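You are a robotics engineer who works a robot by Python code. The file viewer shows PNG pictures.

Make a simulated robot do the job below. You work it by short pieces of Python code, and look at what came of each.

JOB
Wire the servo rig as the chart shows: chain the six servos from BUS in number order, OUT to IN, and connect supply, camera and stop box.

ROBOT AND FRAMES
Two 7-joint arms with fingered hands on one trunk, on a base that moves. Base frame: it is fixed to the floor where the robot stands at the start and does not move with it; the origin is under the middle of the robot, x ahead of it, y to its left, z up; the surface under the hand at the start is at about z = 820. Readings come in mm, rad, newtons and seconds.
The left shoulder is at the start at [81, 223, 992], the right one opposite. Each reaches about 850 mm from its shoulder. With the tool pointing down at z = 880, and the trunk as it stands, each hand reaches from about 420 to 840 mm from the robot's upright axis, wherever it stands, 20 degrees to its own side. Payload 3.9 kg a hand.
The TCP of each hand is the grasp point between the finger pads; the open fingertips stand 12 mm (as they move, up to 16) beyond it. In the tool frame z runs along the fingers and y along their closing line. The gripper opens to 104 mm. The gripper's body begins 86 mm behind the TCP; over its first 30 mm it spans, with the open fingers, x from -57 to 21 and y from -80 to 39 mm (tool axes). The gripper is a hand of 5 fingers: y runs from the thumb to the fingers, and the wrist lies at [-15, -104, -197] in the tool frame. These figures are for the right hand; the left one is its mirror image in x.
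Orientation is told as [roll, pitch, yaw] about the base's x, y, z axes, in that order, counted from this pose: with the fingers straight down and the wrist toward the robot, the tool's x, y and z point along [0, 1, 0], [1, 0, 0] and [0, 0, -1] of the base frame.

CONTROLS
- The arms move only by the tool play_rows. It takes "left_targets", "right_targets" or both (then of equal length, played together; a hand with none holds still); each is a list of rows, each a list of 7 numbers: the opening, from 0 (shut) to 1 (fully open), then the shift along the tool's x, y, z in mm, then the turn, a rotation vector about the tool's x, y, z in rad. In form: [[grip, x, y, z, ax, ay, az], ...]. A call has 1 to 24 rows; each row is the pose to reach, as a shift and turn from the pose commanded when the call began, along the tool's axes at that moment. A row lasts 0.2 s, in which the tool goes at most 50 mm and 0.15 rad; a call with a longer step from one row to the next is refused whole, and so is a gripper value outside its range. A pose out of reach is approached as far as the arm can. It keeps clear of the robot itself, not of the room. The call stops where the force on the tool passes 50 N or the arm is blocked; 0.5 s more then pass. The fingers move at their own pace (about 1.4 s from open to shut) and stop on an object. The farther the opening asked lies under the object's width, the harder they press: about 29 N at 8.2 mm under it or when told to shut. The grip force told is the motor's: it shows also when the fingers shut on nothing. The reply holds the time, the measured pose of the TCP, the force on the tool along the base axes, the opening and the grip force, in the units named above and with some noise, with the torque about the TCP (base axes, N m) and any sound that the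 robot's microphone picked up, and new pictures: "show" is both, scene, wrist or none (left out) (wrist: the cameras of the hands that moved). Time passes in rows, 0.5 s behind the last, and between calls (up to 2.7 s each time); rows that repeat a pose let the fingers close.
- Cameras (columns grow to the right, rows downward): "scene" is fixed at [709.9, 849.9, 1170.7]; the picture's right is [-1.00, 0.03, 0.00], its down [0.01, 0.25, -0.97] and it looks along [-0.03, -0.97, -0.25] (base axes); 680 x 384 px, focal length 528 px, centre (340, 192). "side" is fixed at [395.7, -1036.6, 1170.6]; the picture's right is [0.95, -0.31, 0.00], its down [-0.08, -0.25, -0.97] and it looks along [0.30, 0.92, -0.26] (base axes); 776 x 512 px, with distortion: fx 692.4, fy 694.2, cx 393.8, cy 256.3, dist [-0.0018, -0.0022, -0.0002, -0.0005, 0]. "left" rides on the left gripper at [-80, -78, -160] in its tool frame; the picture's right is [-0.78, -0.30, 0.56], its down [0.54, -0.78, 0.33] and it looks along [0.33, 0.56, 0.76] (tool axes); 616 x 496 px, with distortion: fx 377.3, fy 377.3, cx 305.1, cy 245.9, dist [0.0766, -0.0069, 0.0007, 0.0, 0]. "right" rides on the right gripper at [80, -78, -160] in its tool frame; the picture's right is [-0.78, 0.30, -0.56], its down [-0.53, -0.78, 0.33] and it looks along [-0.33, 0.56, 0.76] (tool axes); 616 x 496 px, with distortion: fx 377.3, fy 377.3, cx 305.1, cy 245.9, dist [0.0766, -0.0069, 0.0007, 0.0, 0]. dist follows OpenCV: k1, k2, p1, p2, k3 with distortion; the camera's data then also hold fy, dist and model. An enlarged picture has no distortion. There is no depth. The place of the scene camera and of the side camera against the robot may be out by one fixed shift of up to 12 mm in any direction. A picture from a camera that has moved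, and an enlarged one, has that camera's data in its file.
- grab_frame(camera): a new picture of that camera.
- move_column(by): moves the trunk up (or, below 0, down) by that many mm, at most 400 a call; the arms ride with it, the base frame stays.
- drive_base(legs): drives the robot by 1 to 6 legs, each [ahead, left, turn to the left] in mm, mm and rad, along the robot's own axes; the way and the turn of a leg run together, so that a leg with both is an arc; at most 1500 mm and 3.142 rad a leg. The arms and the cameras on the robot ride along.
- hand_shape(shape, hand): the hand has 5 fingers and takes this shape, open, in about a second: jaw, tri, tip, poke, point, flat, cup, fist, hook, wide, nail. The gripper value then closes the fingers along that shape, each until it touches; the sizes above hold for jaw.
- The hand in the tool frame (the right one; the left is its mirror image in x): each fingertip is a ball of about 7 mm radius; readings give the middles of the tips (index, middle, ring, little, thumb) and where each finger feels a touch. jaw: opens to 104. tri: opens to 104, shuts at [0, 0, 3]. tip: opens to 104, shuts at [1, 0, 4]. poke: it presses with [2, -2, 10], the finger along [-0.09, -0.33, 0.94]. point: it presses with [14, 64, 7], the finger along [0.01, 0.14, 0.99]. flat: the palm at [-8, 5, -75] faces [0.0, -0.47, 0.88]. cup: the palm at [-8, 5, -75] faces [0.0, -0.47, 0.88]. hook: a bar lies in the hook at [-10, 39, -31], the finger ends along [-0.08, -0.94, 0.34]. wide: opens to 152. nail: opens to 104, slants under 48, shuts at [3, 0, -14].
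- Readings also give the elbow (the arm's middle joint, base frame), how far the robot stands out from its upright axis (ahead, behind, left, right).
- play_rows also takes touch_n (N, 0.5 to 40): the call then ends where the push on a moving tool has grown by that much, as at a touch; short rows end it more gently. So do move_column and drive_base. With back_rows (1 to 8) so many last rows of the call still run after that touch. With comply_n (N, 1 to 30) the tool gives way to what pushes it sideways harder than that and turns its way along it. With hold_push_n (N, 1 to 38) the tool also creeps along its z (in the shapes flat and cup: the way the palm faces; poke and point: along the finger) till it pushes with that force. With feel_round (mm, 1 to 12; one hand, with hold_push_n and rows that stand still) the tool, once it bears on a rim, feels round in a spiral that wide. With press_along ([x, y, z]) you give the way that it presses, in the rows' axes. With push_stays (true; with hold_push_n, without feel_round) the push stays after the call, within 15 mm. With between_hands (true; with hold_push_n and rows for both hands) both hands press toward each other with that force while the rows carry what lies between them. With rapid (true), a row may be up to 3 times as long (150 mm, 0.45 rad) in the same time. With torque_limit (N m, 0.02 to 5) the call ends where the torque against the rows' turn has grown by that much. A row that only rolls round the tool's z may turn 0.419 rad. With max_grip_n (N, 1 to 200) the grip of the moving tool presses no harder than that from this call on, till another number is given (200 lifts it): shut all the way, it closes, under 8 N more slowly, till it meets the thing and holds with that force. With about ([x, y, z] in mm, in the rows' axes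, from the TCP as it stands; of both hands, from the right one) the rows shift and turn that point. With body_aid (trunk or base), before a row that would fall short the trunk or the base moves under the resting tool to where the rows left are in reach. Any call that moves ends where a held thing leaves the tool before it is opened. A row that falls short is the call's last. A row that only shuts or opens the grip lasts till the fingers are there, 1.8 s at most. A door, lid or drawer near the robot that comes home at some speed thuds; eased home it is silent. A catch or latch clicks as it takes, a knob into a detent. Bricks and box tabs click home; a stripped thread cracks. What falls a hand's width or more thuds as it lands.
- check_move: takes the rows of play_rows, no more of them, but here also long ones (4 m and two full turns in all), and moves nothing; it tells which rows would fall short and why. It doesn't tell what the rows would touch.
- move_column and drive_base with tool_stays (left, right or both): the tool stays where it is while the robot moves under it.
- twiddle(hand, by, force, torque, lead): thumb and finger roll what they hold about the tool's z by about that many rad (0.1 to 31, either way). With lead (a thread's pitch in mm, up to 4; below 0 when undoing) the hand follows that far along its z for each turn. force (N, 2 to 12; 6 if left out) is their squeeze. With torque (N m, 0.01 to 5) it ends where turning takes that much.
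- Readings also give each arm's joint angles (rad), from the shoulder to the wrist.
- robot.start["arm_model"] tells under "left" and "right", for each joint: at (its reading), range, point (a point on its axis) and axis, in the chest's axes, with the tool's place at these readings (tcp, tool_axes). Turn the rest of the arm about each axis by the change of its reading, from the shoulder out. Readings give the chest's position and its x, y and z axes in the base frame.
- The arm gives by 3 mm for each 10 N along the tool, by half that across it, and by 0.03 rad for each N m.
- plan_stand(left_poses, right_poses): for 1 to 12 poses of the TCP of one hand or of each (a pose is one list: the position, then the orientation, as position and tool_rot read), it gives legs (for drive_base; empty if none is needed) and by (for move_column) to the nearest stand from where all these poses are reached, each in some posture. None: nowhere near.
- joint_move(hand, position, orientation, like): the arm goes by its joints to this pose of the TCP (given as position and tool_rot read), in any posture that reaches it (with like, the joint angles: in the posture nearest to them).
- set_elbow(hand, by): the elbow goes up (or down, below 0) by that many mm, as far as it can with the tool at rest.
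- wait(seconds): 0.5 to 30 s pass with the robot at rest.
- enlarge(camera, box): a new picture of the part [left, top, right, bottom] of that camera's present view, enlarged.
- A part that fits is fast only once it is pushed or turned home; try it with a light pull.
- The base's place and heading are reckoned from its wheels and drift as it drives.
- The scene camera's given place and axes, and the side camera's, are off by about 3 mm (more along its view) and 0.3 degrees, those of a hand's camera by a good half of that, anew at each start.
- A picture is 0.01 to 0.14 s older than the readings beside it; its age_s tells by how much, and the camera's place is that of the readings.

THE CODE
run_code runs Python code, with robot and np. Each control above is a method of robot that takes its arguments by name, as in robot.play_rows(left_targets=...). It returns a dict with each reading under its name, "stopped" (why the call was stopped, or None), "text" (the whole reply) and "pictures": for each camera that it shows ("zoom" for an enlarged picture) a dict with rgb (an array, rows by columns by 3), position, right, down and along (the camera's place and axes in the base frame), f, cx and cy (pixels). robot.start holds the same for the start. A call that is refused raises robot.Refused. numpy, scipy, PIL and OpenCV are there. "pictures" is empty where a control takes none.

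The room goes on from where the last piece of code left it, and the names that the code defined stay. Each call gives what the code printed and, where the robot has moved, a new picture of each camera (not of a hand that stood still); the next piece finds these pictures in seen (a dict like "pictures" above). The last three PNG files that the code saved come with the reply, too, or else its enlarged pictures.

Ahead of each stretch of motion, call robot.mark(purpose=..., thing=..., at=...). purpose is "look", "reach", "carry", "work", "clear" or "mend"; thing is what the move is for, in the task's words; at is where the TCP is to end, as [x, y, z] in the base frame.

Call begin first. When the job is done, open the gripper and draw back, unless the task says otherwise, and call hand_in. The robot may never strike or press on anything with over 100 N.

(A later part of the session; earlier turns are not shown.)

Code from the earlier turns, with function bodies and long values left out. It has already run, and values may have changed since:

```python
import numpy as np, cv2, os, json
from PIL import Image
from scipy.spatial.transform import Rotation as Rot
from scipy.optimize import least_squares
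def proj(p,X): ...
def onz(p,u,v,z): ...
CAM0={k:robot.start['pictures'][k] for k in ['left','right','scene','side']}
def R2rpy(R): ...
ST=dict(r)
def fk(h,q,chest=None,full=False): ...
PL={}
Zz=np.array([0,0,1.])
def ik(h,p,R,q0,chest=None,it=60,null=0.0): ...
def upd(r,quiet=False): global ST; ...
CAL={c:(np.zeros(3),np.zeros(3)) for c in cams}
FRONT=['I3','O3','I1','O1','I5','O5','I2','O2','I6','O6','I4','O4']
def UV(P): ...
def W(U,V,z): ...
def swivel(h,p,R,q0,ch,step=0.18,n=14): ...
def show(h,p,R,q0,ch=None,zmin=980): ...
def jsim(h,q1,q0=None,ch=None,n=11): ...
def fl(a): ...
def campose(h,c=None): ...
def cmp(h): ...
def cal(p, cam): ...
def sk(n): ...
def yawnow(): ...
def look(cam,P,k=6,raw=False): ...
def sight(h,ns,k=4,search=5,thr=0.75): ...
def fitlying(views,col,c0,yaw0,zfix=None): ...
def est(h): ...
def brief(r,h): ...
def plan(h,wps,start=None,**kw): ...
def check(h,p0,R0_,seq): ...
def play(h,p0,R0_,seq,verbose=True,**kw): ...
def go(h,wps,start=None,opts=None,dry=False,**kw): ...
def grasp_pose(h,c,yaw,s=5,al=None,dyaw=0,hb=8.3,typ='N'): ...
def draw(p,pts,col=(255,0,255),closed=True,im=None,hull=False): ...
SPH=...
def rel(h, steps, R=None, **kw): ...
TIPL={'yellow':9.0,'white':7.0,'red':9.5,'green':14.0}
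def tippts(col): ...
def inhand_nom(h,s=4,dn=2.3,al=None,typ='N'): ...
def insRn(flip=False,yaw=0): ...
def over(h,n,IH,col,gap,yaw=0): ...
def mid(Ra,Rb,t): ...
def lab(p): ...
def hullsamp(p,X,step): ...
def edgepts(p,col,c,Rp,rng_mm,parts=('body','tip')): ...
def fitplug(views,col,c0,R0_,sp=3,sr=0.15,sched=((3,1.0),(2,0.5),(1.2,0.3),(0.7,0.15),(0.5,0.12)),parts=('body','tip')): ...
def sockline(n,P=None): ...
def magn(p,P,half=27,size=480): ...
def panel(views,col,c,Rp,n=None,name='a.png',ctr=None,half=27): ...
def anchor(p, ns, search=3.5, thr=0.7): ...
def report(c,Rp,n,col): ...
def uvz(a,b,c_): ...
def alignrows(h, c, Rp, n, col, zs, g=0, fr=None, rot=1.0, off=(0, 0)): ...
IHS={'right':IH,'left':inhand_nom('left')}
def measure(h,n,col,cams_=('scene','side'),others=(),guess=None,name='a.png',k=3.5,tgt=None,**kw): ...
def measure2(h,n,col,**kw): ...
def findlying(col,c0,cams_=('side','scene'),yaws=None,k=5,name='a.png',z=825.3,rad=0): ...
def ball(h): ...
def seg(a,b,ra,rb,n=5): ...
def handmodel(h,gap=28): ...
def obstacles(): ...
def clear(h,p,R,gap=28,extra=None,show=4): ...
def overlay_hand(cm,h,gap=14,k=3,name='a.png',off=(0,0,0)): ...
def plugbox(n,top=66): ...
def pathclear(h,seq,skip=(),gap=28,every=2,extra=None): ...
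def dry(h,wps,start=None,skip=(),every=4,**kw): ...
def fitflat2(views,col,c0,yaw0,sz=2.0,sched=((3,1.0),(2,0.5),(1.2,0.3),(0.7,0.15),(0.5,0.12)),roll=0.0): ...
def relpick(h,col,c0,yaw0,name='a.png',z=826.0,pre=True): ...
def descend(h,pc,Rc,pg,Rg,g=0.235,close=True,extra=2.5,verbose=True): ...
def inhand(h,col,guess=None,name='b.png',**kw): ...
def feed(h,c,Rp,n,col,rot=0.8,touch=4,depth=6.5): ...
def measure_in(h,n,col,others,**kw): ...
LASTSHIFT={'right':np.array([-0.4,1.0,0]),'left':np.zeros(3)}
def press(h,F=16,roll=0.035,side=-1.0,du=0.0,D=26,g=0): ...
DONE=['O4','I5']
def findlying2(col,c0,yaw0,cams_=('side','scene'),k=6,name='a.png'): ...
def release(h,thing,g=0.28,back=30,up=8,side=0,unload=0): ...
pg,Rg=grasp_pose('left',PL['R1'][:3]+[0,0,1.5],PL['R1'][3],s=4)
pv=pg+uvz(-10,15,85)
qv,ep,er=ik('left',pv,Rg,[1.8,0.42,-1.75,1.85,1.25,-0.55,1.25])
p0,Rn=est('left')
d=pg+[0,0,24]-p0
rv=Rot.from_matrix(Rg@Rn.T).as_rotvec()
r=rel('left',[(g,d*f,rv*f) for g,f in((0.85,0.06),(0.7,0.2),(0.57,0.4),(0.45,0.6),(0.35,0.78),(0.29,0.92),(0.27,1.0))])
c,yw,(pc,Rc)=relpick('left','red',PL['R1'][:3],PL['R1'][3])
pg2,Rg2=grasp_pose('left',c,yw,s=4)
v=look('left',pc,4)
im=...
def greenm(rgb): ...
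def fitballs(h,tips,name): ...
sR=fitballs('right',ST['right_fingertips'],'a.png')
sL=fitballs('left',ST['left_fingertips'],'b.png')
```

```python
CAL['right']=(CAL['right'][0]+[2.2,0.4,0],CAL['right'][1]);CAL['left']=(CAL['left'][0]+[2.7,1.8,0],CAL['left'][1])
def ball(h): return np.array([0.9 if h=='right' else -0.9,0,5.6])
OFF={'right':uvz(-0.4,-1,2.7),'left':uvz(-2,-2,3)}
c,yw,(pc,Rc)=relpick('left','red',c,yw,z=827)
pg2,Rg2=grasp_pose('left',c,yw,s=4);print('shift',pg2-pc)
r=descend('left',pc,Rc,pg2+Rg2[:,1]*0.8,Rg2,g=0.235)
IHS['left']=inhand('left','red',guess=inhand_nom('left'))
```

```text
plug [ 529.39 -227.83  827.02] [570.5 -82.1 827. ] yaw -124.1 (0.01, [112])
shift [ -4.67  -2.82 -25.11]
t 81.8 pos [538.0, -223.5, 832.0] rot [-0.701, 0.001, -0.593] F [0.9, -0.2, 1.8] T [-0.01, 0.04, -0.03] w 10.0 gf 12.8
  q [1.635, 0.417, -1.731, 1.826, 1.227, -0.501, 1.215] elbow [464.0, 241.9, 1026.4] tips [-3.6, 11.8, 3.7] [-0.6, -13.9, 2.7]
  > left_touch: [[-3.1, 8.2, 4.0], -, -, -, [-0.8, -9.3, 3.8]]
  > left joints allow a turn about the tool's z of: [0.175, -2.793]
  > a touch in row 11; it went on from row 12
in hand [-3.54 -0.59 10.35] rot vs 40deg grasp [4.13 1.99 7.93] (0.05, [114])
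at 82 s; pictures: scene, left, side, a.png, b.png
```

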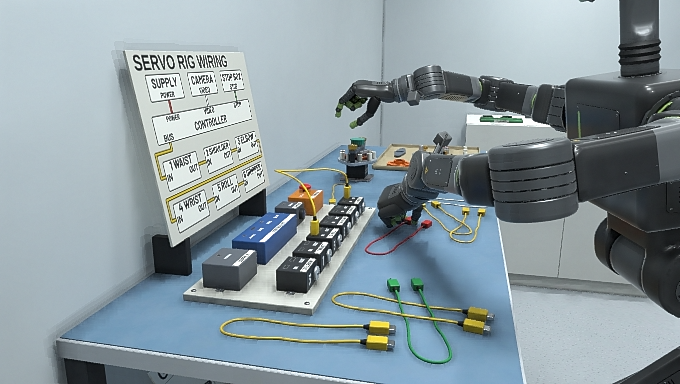

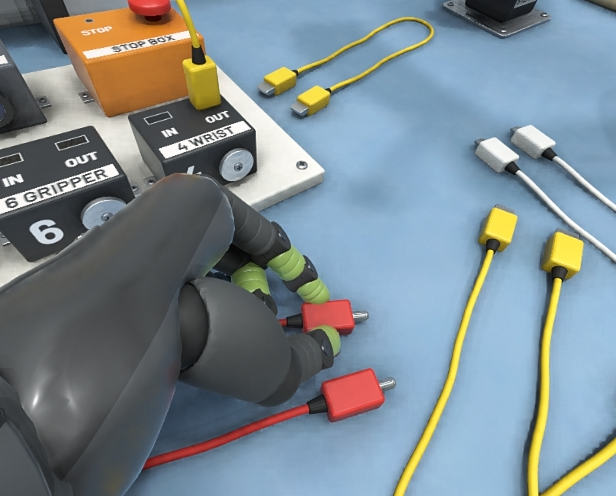

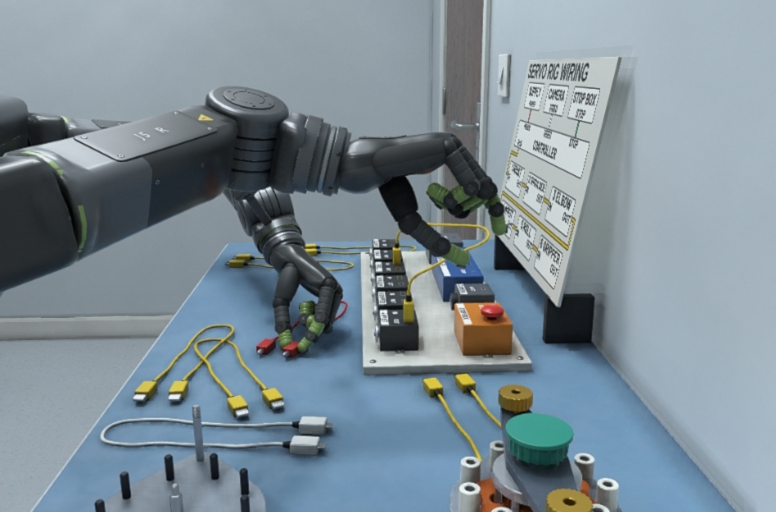

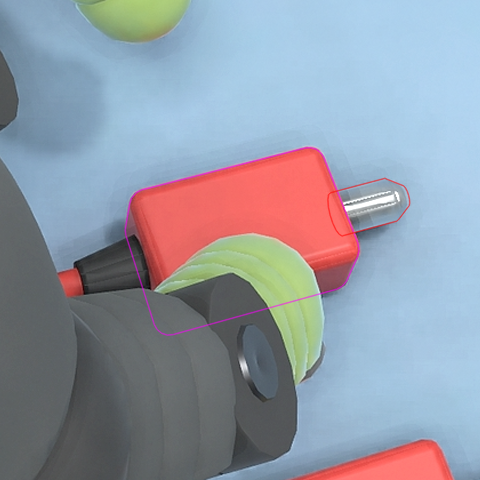

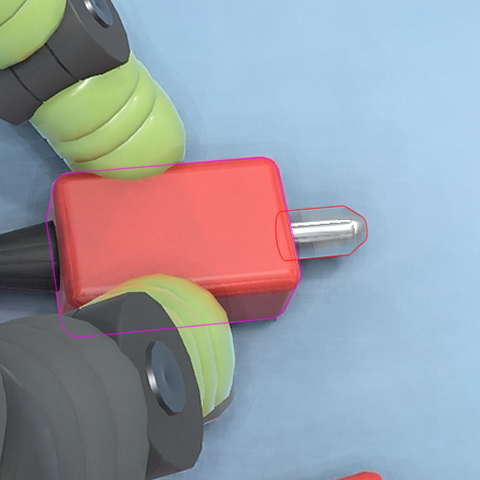

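```python
pi_,Ri=over('left','POW',inhand_nom('left',s=4.5),'red',9);pi_=pi_+OFF['left']
p0,Rn=est('left')
wps=[(p0+uvz(-3,8,50),Rn,0),(W(620,130,950),mid(Rn,Ri,0.55),0),(W(740,228,960),Ri,0),(pi_+[0,0,30],Ri,0),(pi_,Ri,0)]
seq=dry('left',wps,v=36,w=0.125,every=3);print(clear('left',pi_-[0,0,19],Ri,14,plugbox('I5')))
```

```text
22 rows; every row is in reach
0 [ 536. -221.  842.] [ 1.66  0.42 -1.73  1.82  1.27 -0.51  1.19] m 0.69 el [ 463.  244. 1035.] err 0.0 0.0
3 [ 555. -178.  896.] [ 1.8   0.52 -1.71  1.86  1.5  -0.56  0.85] m 0.65 el [ 450.  275. 1079.] err 0.0 0.0
6 [ 588. -117.  919.] [ 1.85  0.65 -1.67  1.85  1.65 -0.63  0.33] m 0.66 el [ 428.  310. 1092.] err 0.0 0.0
9 [625. -61. 940.] [ 1.85  0.75 -1.6   1.82  1.75 -0.7  -0.17] m 0.7 el [ 408.  337. 1091.] err 0.0 0.0
12 [673. -20. 952.] [ 1.81  0.79 -1.52  1.71  1.82 -0.74 -0.68] m 0.8 el [ 401.  346. 1081.] err 0.0 0.0
15 [731.   8. 957.] [ 1.73  0.76 -1.43  1.54  1.89 -0.76 -1.22] m 0.97 el [ 407.  340. 1063.] err 0.0 0.0
18 [812.  12. 951.] [ 1.65  0.59 -1.33  1.17  1.99 -0.83 -1.75] m 0.87 el [ 440.  293. 1044.] err 0.0 0.0
21 [850.  -4. 912.] [ 1.6   0.43 -1.3   0.9   2.03 -0.85 -1.93] m 0.83 el [ 461.  246. 1026.] err 0.0 0.0
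clear [('ctrl', 30.0, 21, [-1, -14, 5]), ('plate', 38.9, 0, [28, 24, -32]), ('servo6', 39.0, 0, [42, 22, -85]), ('servo4', 48.7, 0, [11, 32, -54]), ('plugI5', 48.8, 15, [-1, 14, 6]), ('supply', 52.5, 21, [-1, -14, 5])]
[('ctrl', 11.0, [-1, -14, 5]), ('supply', 40.5, [0, -30, -24]), ('plugI5', 41.1, [-8, 22, -85]), ('plate', 51.0, [-1, -14, 5])]
at 82 s; pictures: scene, side
```

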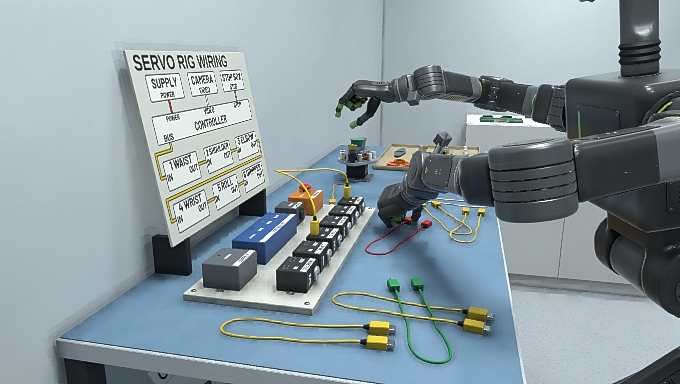

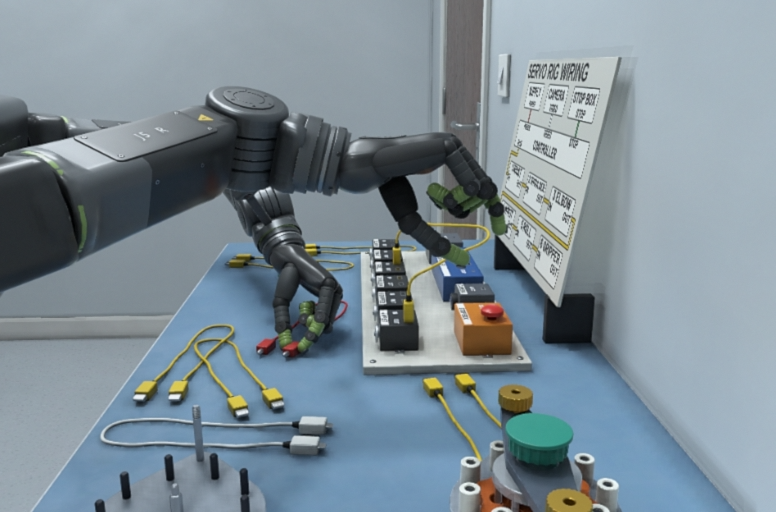

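```python
robot.mark(purpose='carry',thing='red plug to CONTROLLER POWER',at=fl(pi_-[0,0,18]))
r=go('left',wps,v=33,w=0.118)
IHS['left']=inhand('left','red')
c,Rp,ih,va=measure('left','POW','red',others=['BUS'])
```

```text
t 87.0 pos [853.8, -4.6, 912.0] rot [0.871, -0.001, -1.83] F [0.6, 0.6, 0.0] T [-0.03, 0.03, -0.02] w 10.8 gf 13.1
  q [1.588, 0.435, -1.279, 0.918, 2.011, -0.852, -1.918] elbow [463.9, 249.0, 1022.0] tips [-0.5, 12.3, 4.4] [-0.5, -13.6, 3.3]
  > left_touch: [[-0.4, 7.6, 3.2], -, -, -, [-1.6, -7.5, 3.1]]
  > left joints allow a turn about the tool's z of: [1.571, -0.873]
in hand [-2.89 -0.58 10.86] rot vs 40deg grasp [ 4.38 -2.18 -0.76] (0.05, [123])
anchor ([2.8, 3.1, 0.7], {'POW': 0.8, 'BUS': 0.38}) fit (0.08, [125, 95, 83]) moved [ 0.83 -0.66 -0.33]
tip - socket (u,v,z) [-0.54  3.62  9.89] tilt about (u,v,z) deg [2.62 3.73 2.12]
in hand [-2.52 -0.16 11.82] [ 3.3  -3.57  0.77]
at 87 s; pictures: scene, left, side, b.png, a.png
```

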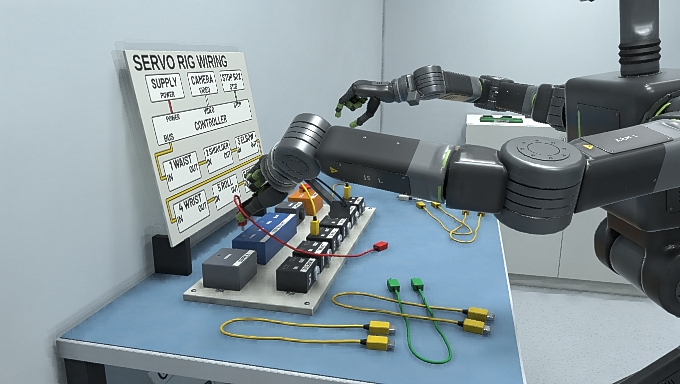

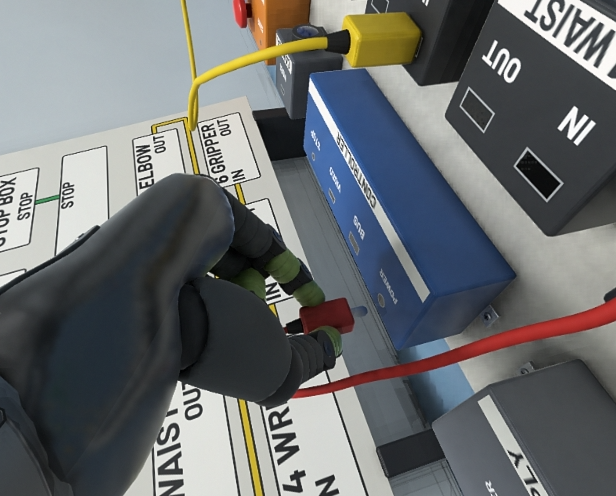

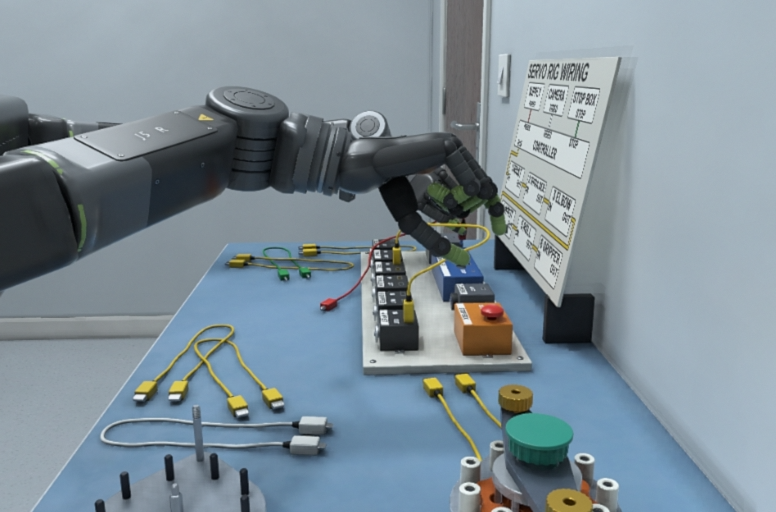

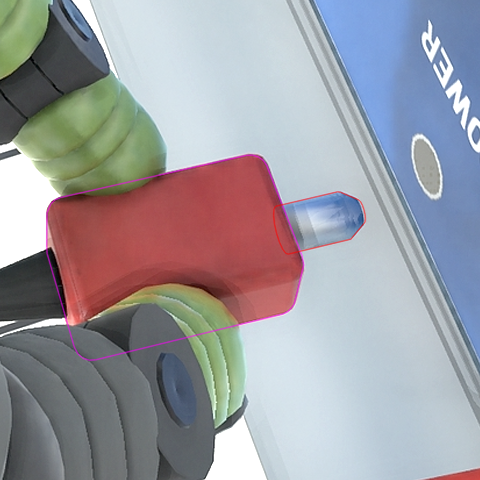

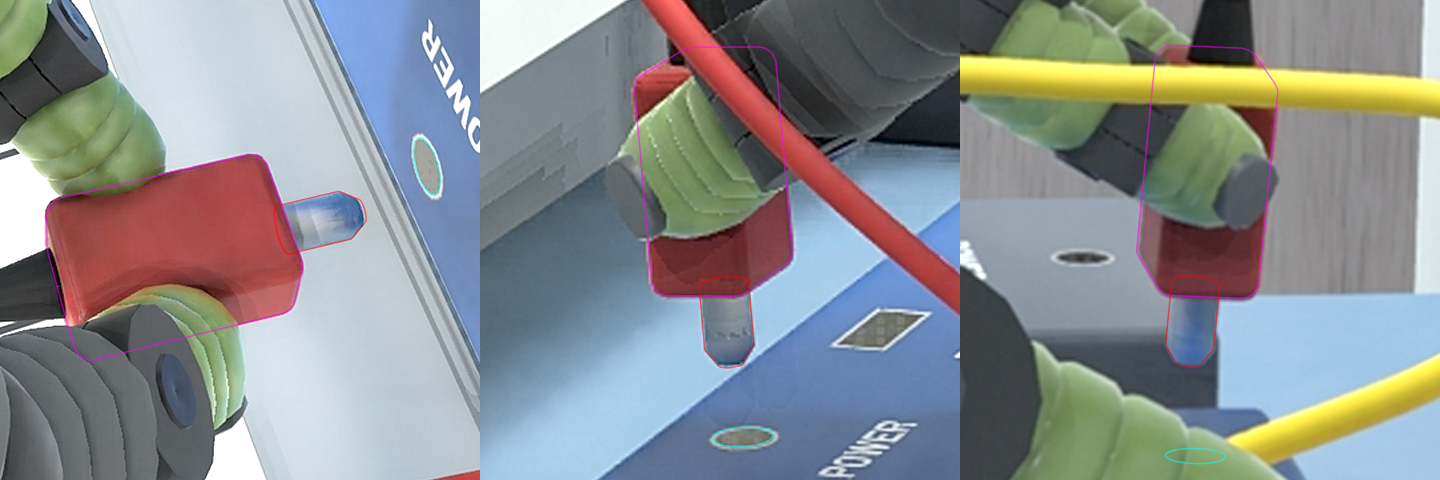

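```python
IHS['left']=ih
r=rel('left',alignrows('left',c,Rp,'POW','red',[7.5,4.5,2.2],fr=[0.5,0.9],rot=0.9))
c,Rp,ih,va=measure('left','POW','red',others=['BUS'])
```

```text
t 88.0 pos [851.2, -6.1, 902.7] rot [0.927, -0.039, -1.833] F [0.4, 0.0, -0.9] T [0.02, 0.02, -0.01] w 10.8 gf 13.5
  q [1.529, 0.464, -1.241, 0.977, 2.023, -0.785, -1.962] elbow [451.2, 259.9, 1005.7] tips [-0.5, 12.3, 4.4] [-0.5, -13.6, 3.3]
  > left_touch: [[-0.8, 7.8, 3.8], -, -, -, [-0.4, -7.5, 3.5]]
  > left joints allow a turn about the tool's z of: [1.92, -6.109]
anchor ([1.9, 2.8, -0.6], {'POW': 0.78, 'BUS': 0.37}) fit (0.08, [125, 87, 69]) moved [-0.21  0.15  0.11]
tip - socket (u,v,z) [-0.71  0.4   1.87] tilt about (u,v,z) deg [0.52 0.8  2.23]
in hand [-2.57 -0.25 11.55] [ 3.43 -3.89  0.83]
at 88 s; pictures: scene, left, side, a.png
```

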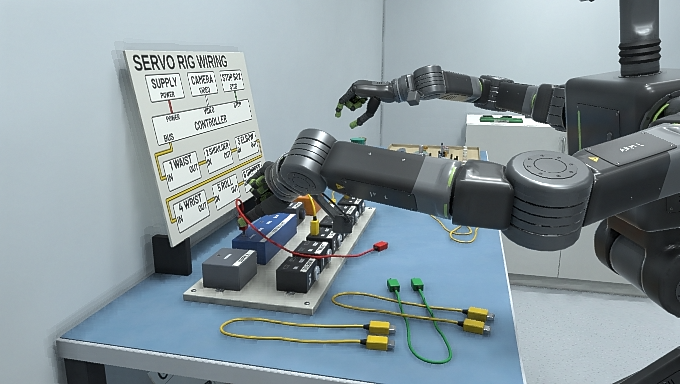

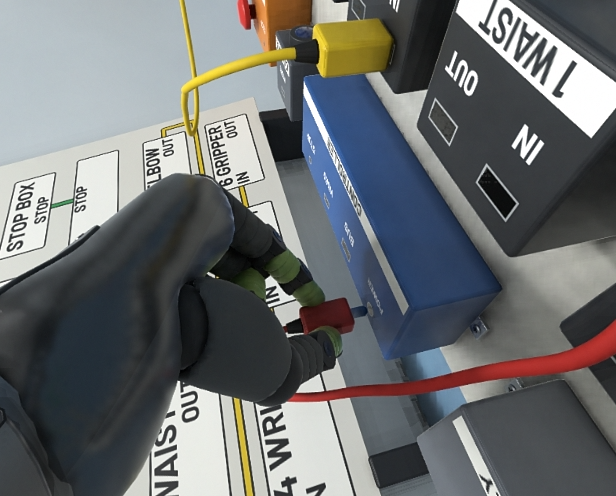

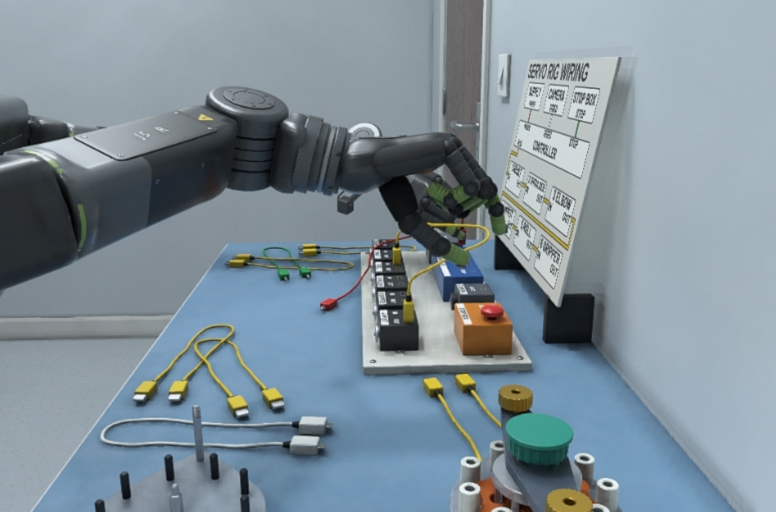

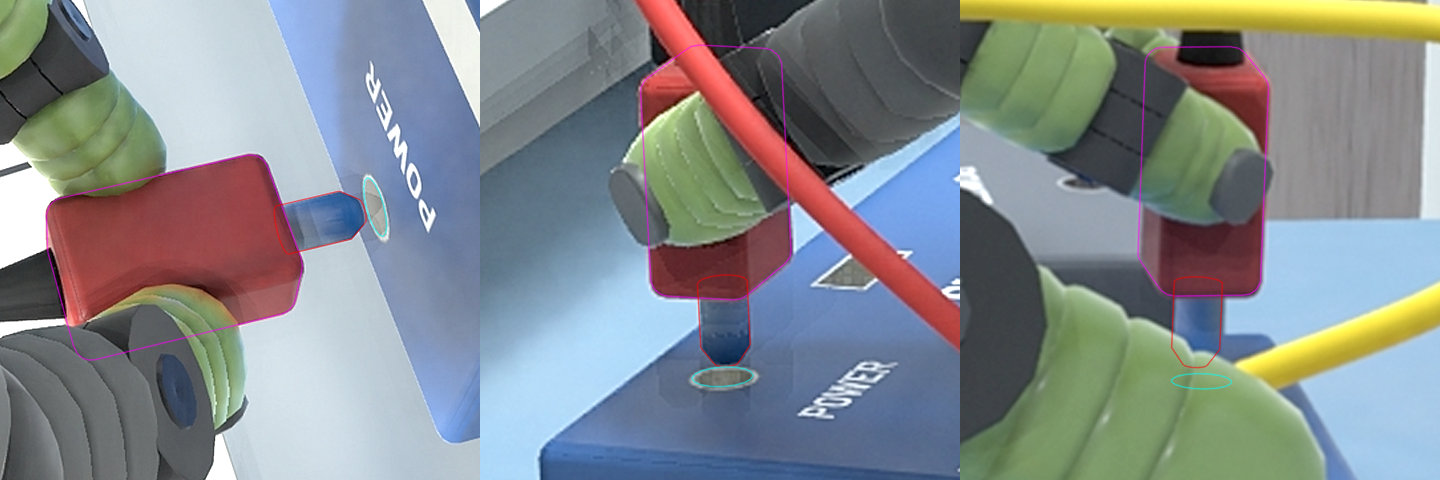

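```python
def insert(h,c,Rp,n,col,F=16,roll=0.035,side=-0.8,D=26,rot=0.0,pre=3.3):
    sg=1 if h=='right' else -1;z0=(c+Rp[:,0]*(13+TIPL[col]))[2]-sk(n)[2]
    zs=[z0-0.3,min(z0-1,0.8)]+list(np.arange(-0.7,-pre-0.7,-1.5));st=alignrows(h,c,Rp,n,col,zs,fr=[0.8],rot=rot);g,d0,rv0=st[-1]
    for d in np.arange(2,D+0.1,2.0):
        f=min(1,d/12);st.append((0,d0+uvz(0,sg*side*f,-d),rv0+uvz(sg*roll*f,0,0)))
    robot.mark(purpose='work',thing='push the %s plug into %s'%(col,NAMES[n]),at=fl(est(h)[0]-[0,0,z0+TIPL[col]]))
    return rel(h,st[:24],touch_n=F)
NAMES={'POW':'CONTROLLER POWER','SUP':'SUPPLY POWER','BUS':'CONTROLLER BUS','VID':'CONTROLLER VIDEO','CAM':'CAMERA VIDEO','STP':'CONTROLLER STOP','SBX':'STOP BOX STOP'}
for n in FRONT: NAMES[n]={'1':'1 WAIST','2':'2 SHOULDER','3':'3 ELBOW','4':'4 WRIST','5':'5 ROLL','6':'6 GRIPPER'}[n[1]]+(' IN' if n[0]=='I' else ' OUT')
IHS['left']=ih;LASTSHIFT['left']=np.array([2.3,3.0,0])
r=insert('left',c,Rp,'POW','red')
c,Rp=measure_in('left','POW','red',[])
```

```text
STOPPED: stopped in row 16 (left hand): the force on the tool changed by as much as was asked; the commanded pose now lies on the row's line, as far along as the tool got
t 91.7 pos [851.4, -7.5, 893.8] rot [0.935, -0.081, -1.831] F [-2.1, 0.8, 4.4] T [-0.01, 0.01, -0.03] w 8.9 gf 29.2
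  q [1.482, 0.456, -1.189, 0.956, 2.04, -0.784, -2.004] elbow [453.6, 258.3, 995.4] tips [-0.5, 12.3, 4.4] [1.4, -12.4, 1.4]
  > left_touch: [[-1.3, 7.6, 5.0], -, -, -, [0.6, -6.8, 1.7]]
  > left joints allow a turn about the tool's z of: [1.92, -6.109]
  > stopped in row 16 (left hand): the force on the tool changed by as much as was asked; the commanded pose now lies on the row's line, as far along as the tool got
anchor None fit (0.08, [79, 57, 45])
tip - socket (u,v,z) [-0.42  0.85 -5.16] tilt about (u,v,z) deg [4.07 2.46 1.64]
at 92 s; pictures: scene, left, side, a.png
```

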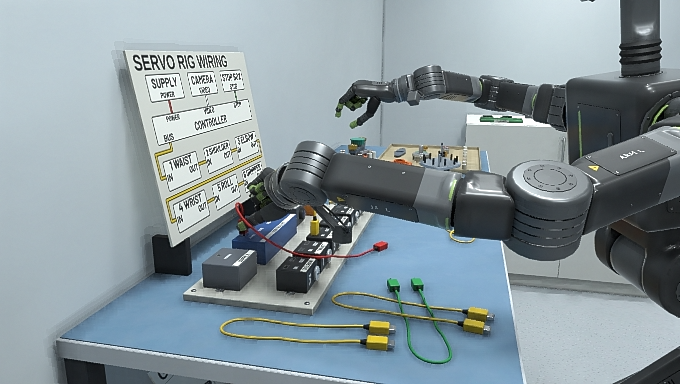

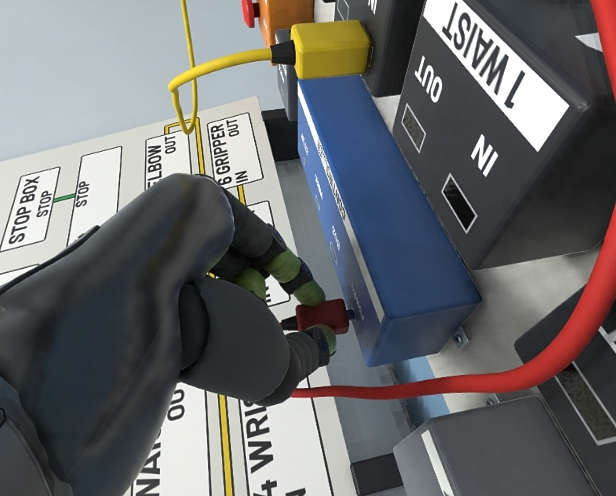

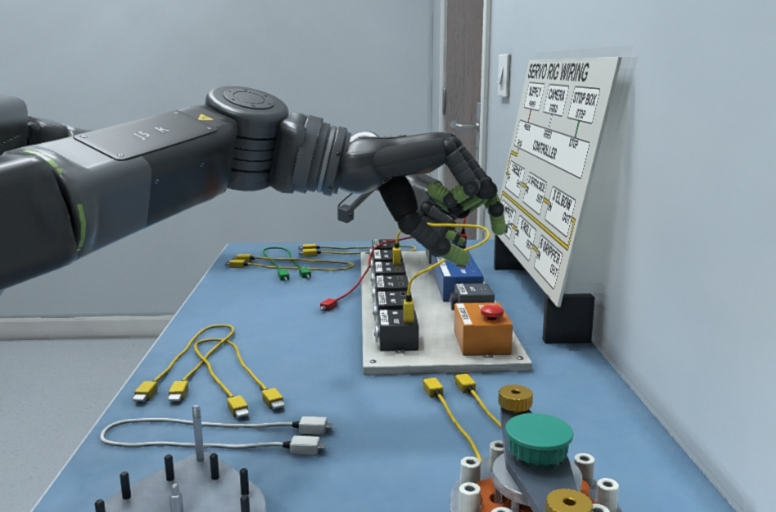

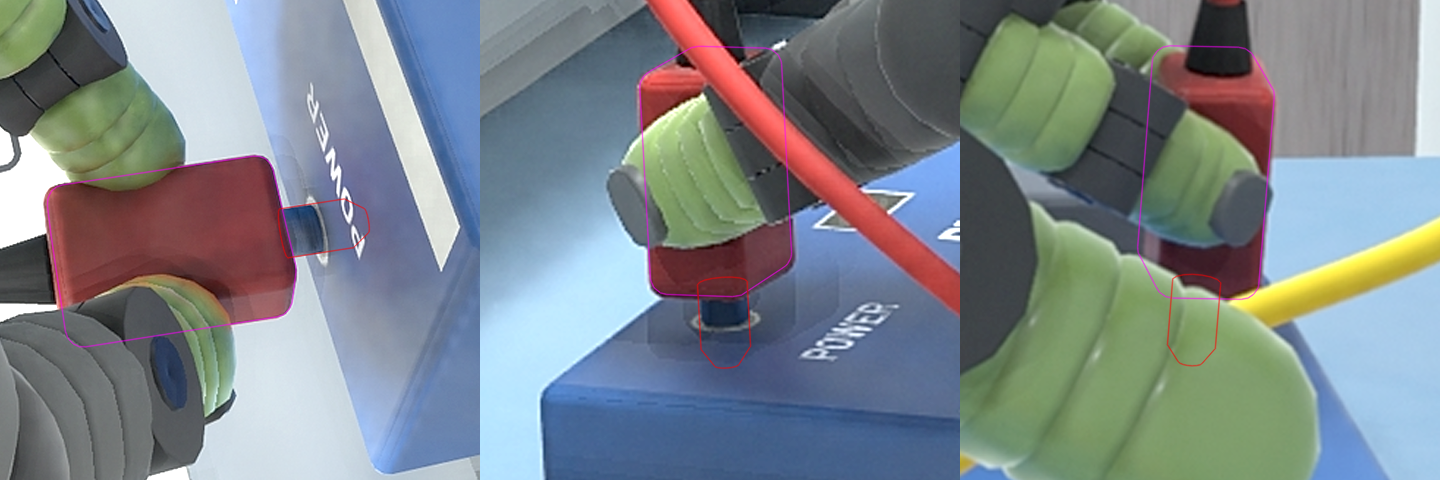

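```python
r=press('left',F=17,roll=0.06,side=-1.3,du=-0.6,D=28)
c,Rp=measure_in('left','POW','red',[])
```

```text
STOPPED: stopped in row 14 (left hand): the force on the tool changed by as much as was asked; the commanded pose now lies on the row's line, as far along as the tool got
t 95.2 pos [848.5, -4.1, 881.4] rot [0.945, -0.146, -1.833] F [-3.5, -0.1, 4.3] T [-0.08, 0.01, 0.02] w 8.9 gf 29.3
  q [1.419, 0.45, -1.114, 0.934, 2.077, -0.794, -2.066] elbow [451.8, 255.0, 977.5] tips [-0.5, 12.3, 4.4] [8.3, -9.8, 0.7]
  > left_touch: [[-0.5, 9.0, 3.8], -, -, -, [6.5, -5.6, 1.1]]
  > left joints allow a turn about the tool's z of: [1.92, -6.283]
  > heard: snap
  > stopped in row 14 (left hand): the force on the tool changed by as much as was asked; the commanded pose now lies on the row's line, as far along as the tool got
anchor None fit (0.08, [35, 21, 42])
tip - socket (u,v,z) [  0.57   0.85 -14.86] tilt about (u,v,z) deg [ 4.93  1.13 -7.49]
at 95 s; pictures: scene, left, side, a.png
```

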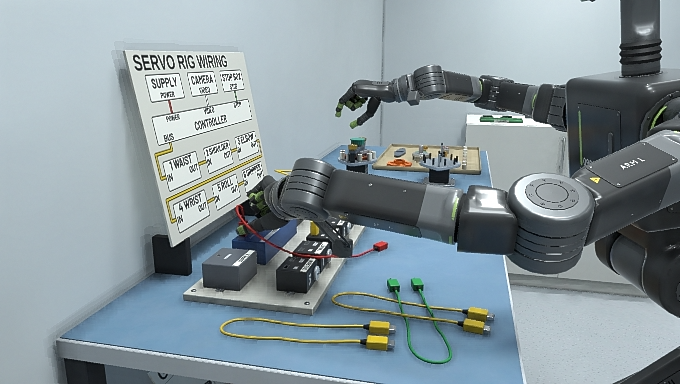

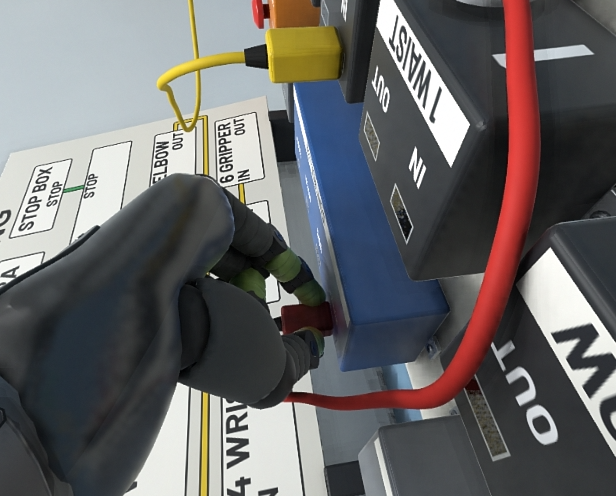

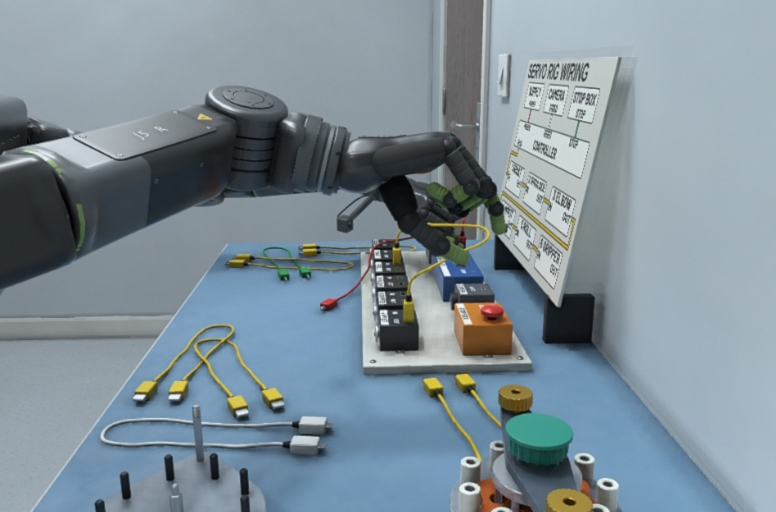

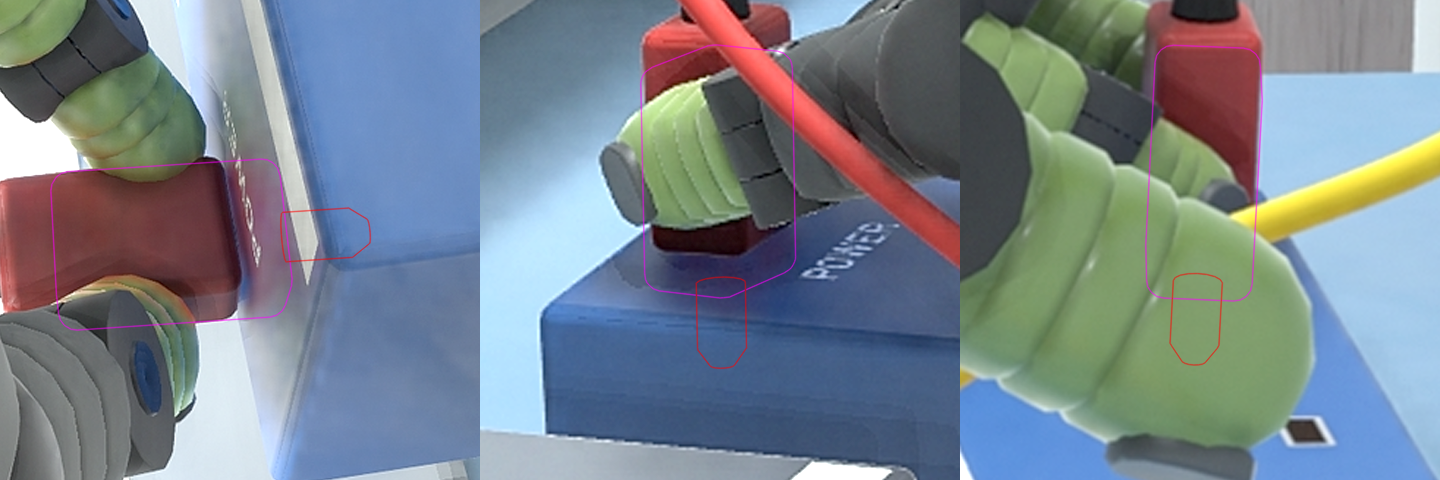

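```python
def seated(n,col,cams_=('scene','side'),name='a.png',fit=True):
    Rp=insRn();c=sk(n)+Zz*13;vs=[look(cm,c,6 if cm in('scene','side') else 4) for cm in cams_]
    if fit:
        c,Rp,e,E=fitplug(vs,col,c,Rp,sp=1.0,sr=0.1,parts=('body',),sched=((2,0.7),(1.2,0.3),(0.7,0.15),(0.5,0.12)));print(n,'gap under body %.2f'%(c[2]-13-sk(n)[2]),'offset',(c-sk(n))[:2],e)
    panel(vs,col,c,Rp,None,name,ctr=c,half=22)
seated('POW','red')
DONE.append('POW')
c0=onz(cal(CAM0['side'],'side'),328,304,824);print(UV(c0))
PL['R2']=findlying2('red',c0,np.radians(-135),name='b.png')
for al in(40,33,27):
    pg,Rg=grasp_pose('left',PL['R2'][:3],PL['R2'][3],s=4,al=np.radians(al));print(al,clear('left',pg,Rg,28,plugbox('I5')))
```

```text
POW gap under body -0.06 offset [ 0.   -0.67] (0.05, [51, 45])
[611.6  92.8 824. ]
plug [615.23 -72.31 823.76] UV [612.8  90.5 823.8] yaw -133.3 rel rig -118.2 (0.06, [113, 102])
40 [('servo5', -11.1, [42, 22, -85]), ('plate', -5.3, [44, 14, -42]), ('servo2', 8.5, [11, 32, -41]), ('servo1', 14.1, [39, 4, -92])]
33 [('servo5', -0.2, [42, 22, -85]), ('plate', 2.5, [44, 14, -42]), ('servo2', 8.5, [11, 32, -41]), ('plugI5', 22.3, [42, 22, -85])]
27 [('servo5', 6.1, [28, 24, -56]), ('plate', 7.4, [28, 24, -32]), ('servo2', 9.3, [11, 32, -41]), ('plugI5', 25.5, [42, 22, -85])]
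at 95 s; pictures: a.png, b.png
```

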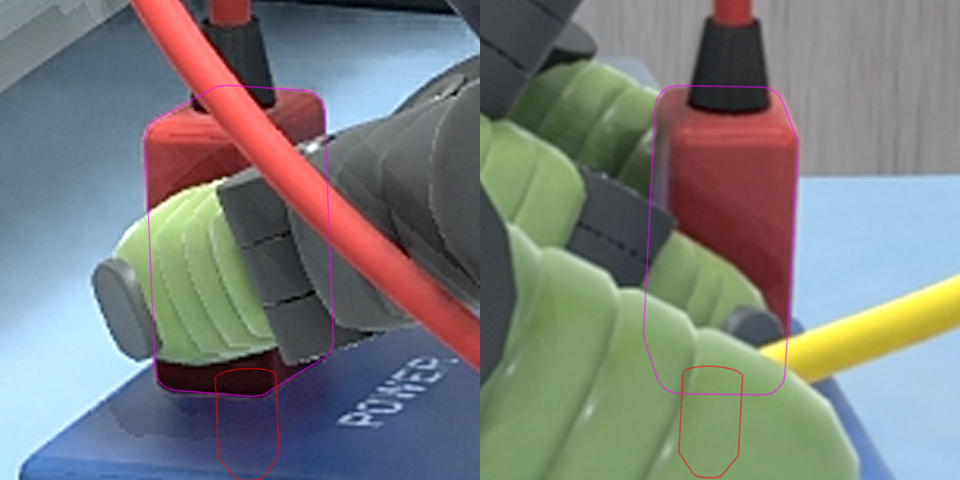

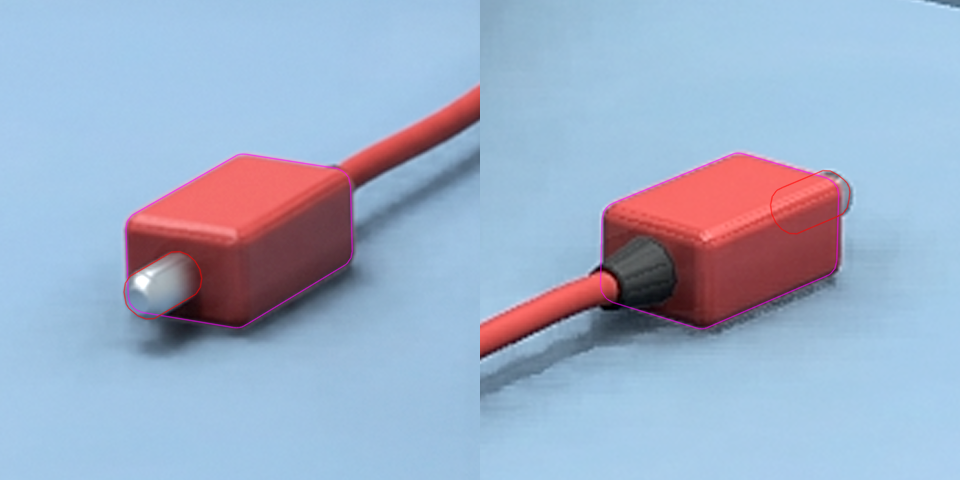

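```python
for al in(36,32,28):
    for dy in(0,8,15):
        pg,Rg=grasp_pose('left',PL['R2'][:3]+[0,0,1.5],PL['R2'][3],s=4,al=np.radians(al),dyaw=np.radians(dy));print(al,dy,clear('left',pg,Rg,28,plugbox('I5'),show=3))
r=release('left','red plug in CONTROLLER POWER',unload=4,back=32,up=14)
PL['R2']=findlying2('red',PL['R2'][:3],PL['R2'][3],name='b.png');seated('POW','red')
```

```text
36 0 [('servo5', -3.4, [42, 22, -85]), ('plate', 0.7, [44, 14, -42]), ('servo2', 8.4, [11, 32, -41])]
36 8 [('servo5', 0.4, [42, 22, -85]), ('plate', 2.3, [44, 14, -42]), ('servo2', 13.1, [11, 32, -28])]
36 15 [('plate', 4.3, [28, 24, -32]), ('servo5', 7.8, [42, 22, -85]), ('servo2', 14.9, [-4, 34, -34])]
32 0 [('servo5', 2.8, [42, 22, -85]), ('plate', 5.1, [28, 24, -32]), ('servo2', 8.6, [11, 32, -41])]
32 8 [('plate', 5.5, [28, 24, -32]), ('servo5', 6.0, [42, 22, -85]), ('servo2', 13.2, [11, 32, -28])]
32 15 [('plate', 7.1, [28, 24, -32]), ('servo5', 12.0, [42, 22, -85]), ('servo2', 15.3, [-4, 34, -34])]
28 0 [('servo5', 6.0, [28, 24, -56]), ('plate', 8.2, [28, 24, -32]), ('servo2', 9.1, [11, 32, -41])]
28 8 [('plate', 8.6, [28, 24, -32]), ('servo5', 11.3, [28, 24, -56]), ('servo2', 13.2, [11, 32, -41])]
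28 15 [('plate', 8.7, [-2, 28, -9]), ('servo5', 14.3, [11, 32, -41]), ('servo2', 15.9, [-4, 34, -34])]
t 96.6 pos [827.9, 4.6, 914.8] rot [0.931, -0.13, -1.831] F [0.9, -0.3, -0.8] T [0.02, -0.03, -0.03] w 30.6 gf 0.1
  q [1.463, 0.552, -1.143, 1.115, 2.014, -0.784, -1.897] elbow [437.8, 284.9, 990.2] tips [0.8, 22.1, 3.7] [-0.2, -23.2, 2.7]
  > left joints allow a turn about the tool's z of: [2.269, -1.745]
plug [615.23 -72.31 823.75] UV [612.8  90.5 823.8] yaw -133.2 rel rig -118.1 (0.09, [113, 101])
POW gap under body -0.06 offset [ 0.3  -0.61] (0.06, [94, 82])
at 97 s; pictures: scene, left, side, b.png, a.png
```

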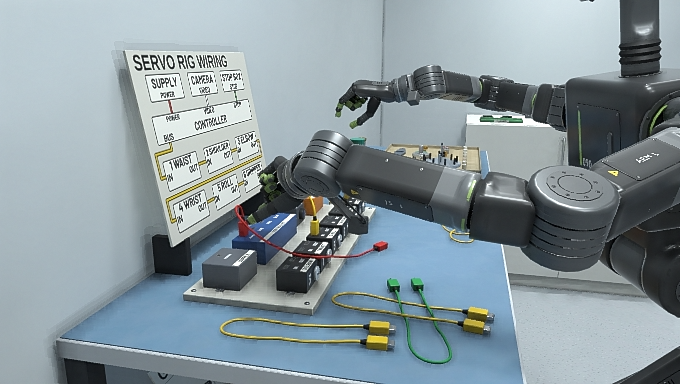

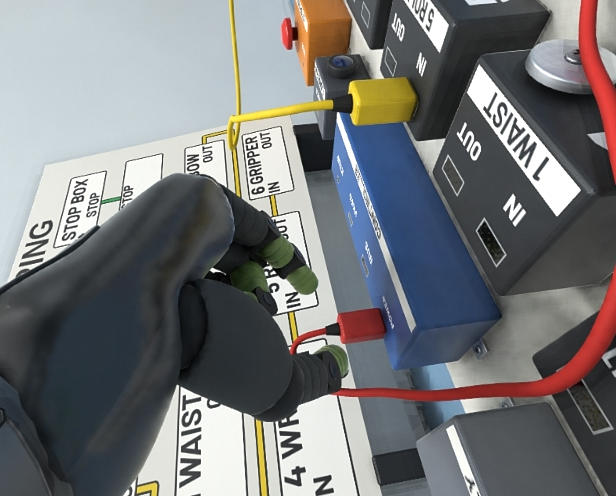

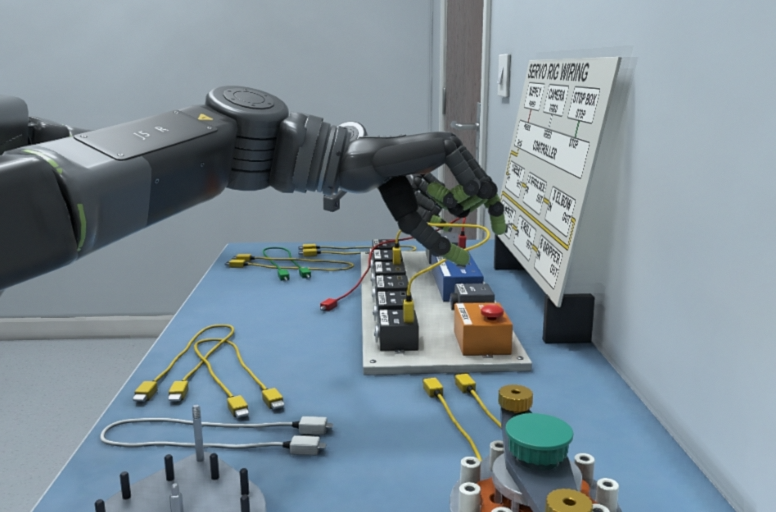

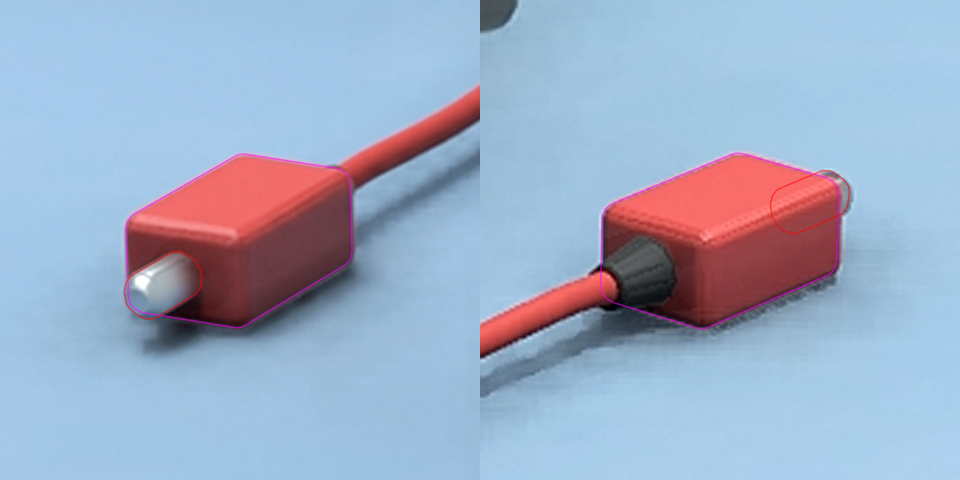

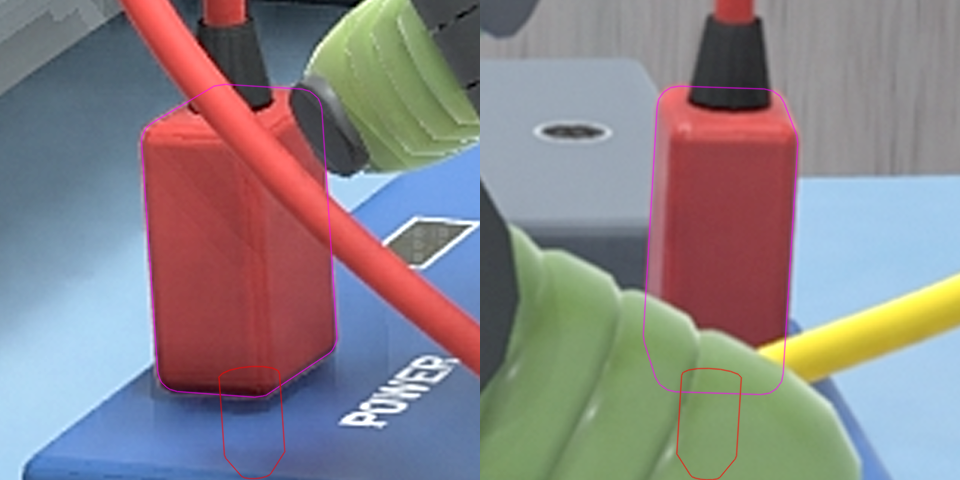

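```python
alR=np.radians(29);dyR=np.radians(8)
pg,Rg=grasp_pose('left',PL['R2'][:3]+uvz(-4,-3,3),PL['R2'][3],s=3.5,al=alR,dyaw=dyR)
p0,Rn=est('left')
wps=[(p0+uvz(-55,0,50),mid(Rn,Rg,0.08),0.28),(W(650,150,965),mid(Rn,Rg,0.65),0.27),(pg+uvz(-8,0,65),Rg,0.27),(pg+uvz(-2,0,24),Rg,0.27)]
seq=dry('left',wps,v=36,w=0.13,every=3,skip=['POW'])
```

```text
18 rows; every row is in reach
0 [820.   7. 922.] [ 1.48  0.57 -1.16  1.15  2.   -0.78 -1.84] m 0.86 el [437. 291. 996.] err 0.0 0.0
3 [760.  13. 965.] [ 1.62  0.74 -1.28  1.45  1.9  -0.74 -1.28] m 0.96 el [ 413.  335. 1036.] err 0.0 0.0
6 [720.  -3. 965.] [ 1.73  0.76 -1.4   1.57  1.81 -0.75 -0.72] m 0.94 el [ 410.  340. 1062.] err 0.0 0.0
9 [680. -20. 963.] [ 1.8   0.76 -1.48  1.65  1.78 -0.8  -0.25] m 0.86 el [ 409.  340. 1080.] err 0.0 0.0
12 [643. -41. 938.] [ 1.82  0.75 -1.55  1.72  1.76 -0.8   0.16] m 0.8 el [ 411.  338. 1082.] err 0.0 0.0
15 [609. -66. 891.] [ 1.76  0.73 -1.62  1.77  1.74 -0.75  0.52] m 0.75 el [ 416.  333. 1067.] err 0.0 0.0
17 [613. -68. 858.] [ 1.7   0.71 -1.65  1.74  1.71 -0.7   0.5 ] m 0.77 el [ 419.  329. 1051.] err 0.0 0.0
clear [('servo2', 21.9, 17, [11, 32, -28]), ('servo5', 22.0, 17, [28, 24, -32]), ('plate', 28.8, 17, [-1, 21, 6]), ('ctrl', 36.9, 0, [-1, -22, 5]), ('plugI5', 41.3, 17, [42, 22, -85]), ('servo1', 49.9, 17, [42, 22, -85])]
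at 97 s; pictures: scene, side
```

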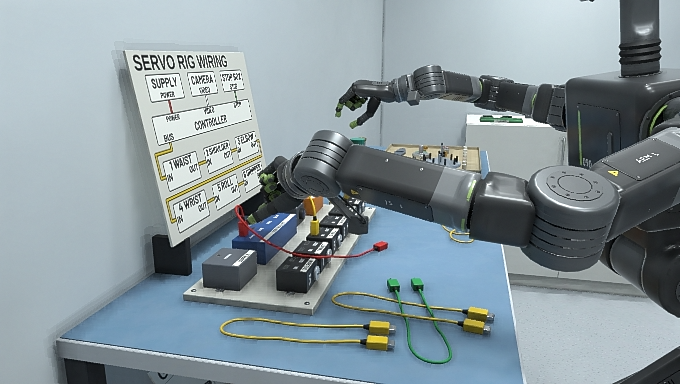

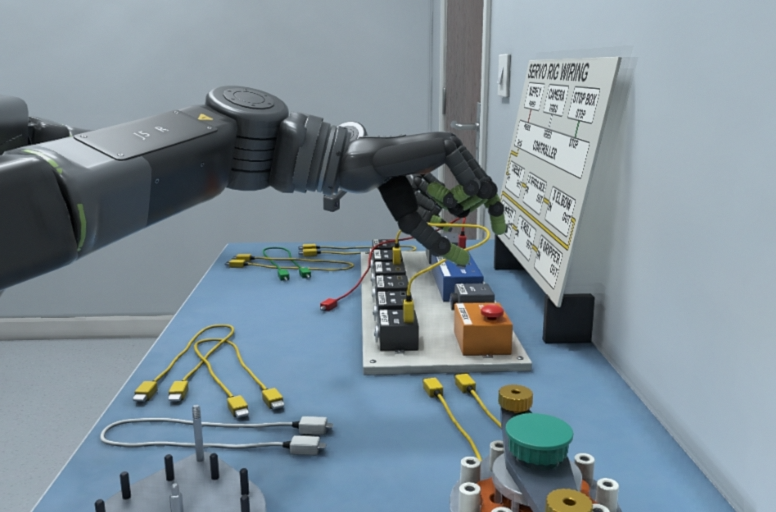

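```python
robot.mark(purpose='reach',thing='second plug of the red supply cable',at=fl(pg))
r=go('left',wps,v=36,w=0.13)
c,yw,(pc,Rc)=relpick('left','red',PL['R2'][:3]+uvz(-4,-3,0),PL['R2'][3],z=827)
pg2,Rg2=grasp_pose('left',c,yw,s=3.5,al=alR,dyaw=dyR);print('shift',pg2-pc)
Image.fromarray(look('side',PL['R2'][:3]+uvz(30,20,25),4)['rgb']).save('b.png');Image.fromarray(look('scene',PL['R2'][:3]+uvz(30,20,25),4)['rgb']).save('c.png')
```

```text
t 100.8 pos [611.6, -69.5, 859.1] rot [-0.509, 0.001, -0.618] F [-0.8, 0.1, 0.8] T [-0.01, -0.02, -0.02] w 25.8 gf 0.0
  q [1.714, 0.721, -1.674, 1.752, 1.723, -0.679, 0.499] elbow [417.8, 331.9, 1056.2] tips [0.2, 20.8, 3.8] [0.6, -22.0, 2.7]
  > left joints allow a turn about the tool's z of: [2.094, -2.967]
plug [610.   -74.54 825.58] [608.4  86.9 825.6] yaw -133.9 (0.01, [147])
shift [  4.62  -1.37 -26.25]
at 101 s; pictures: scene, left, side, a.png, b.png, c.png
```

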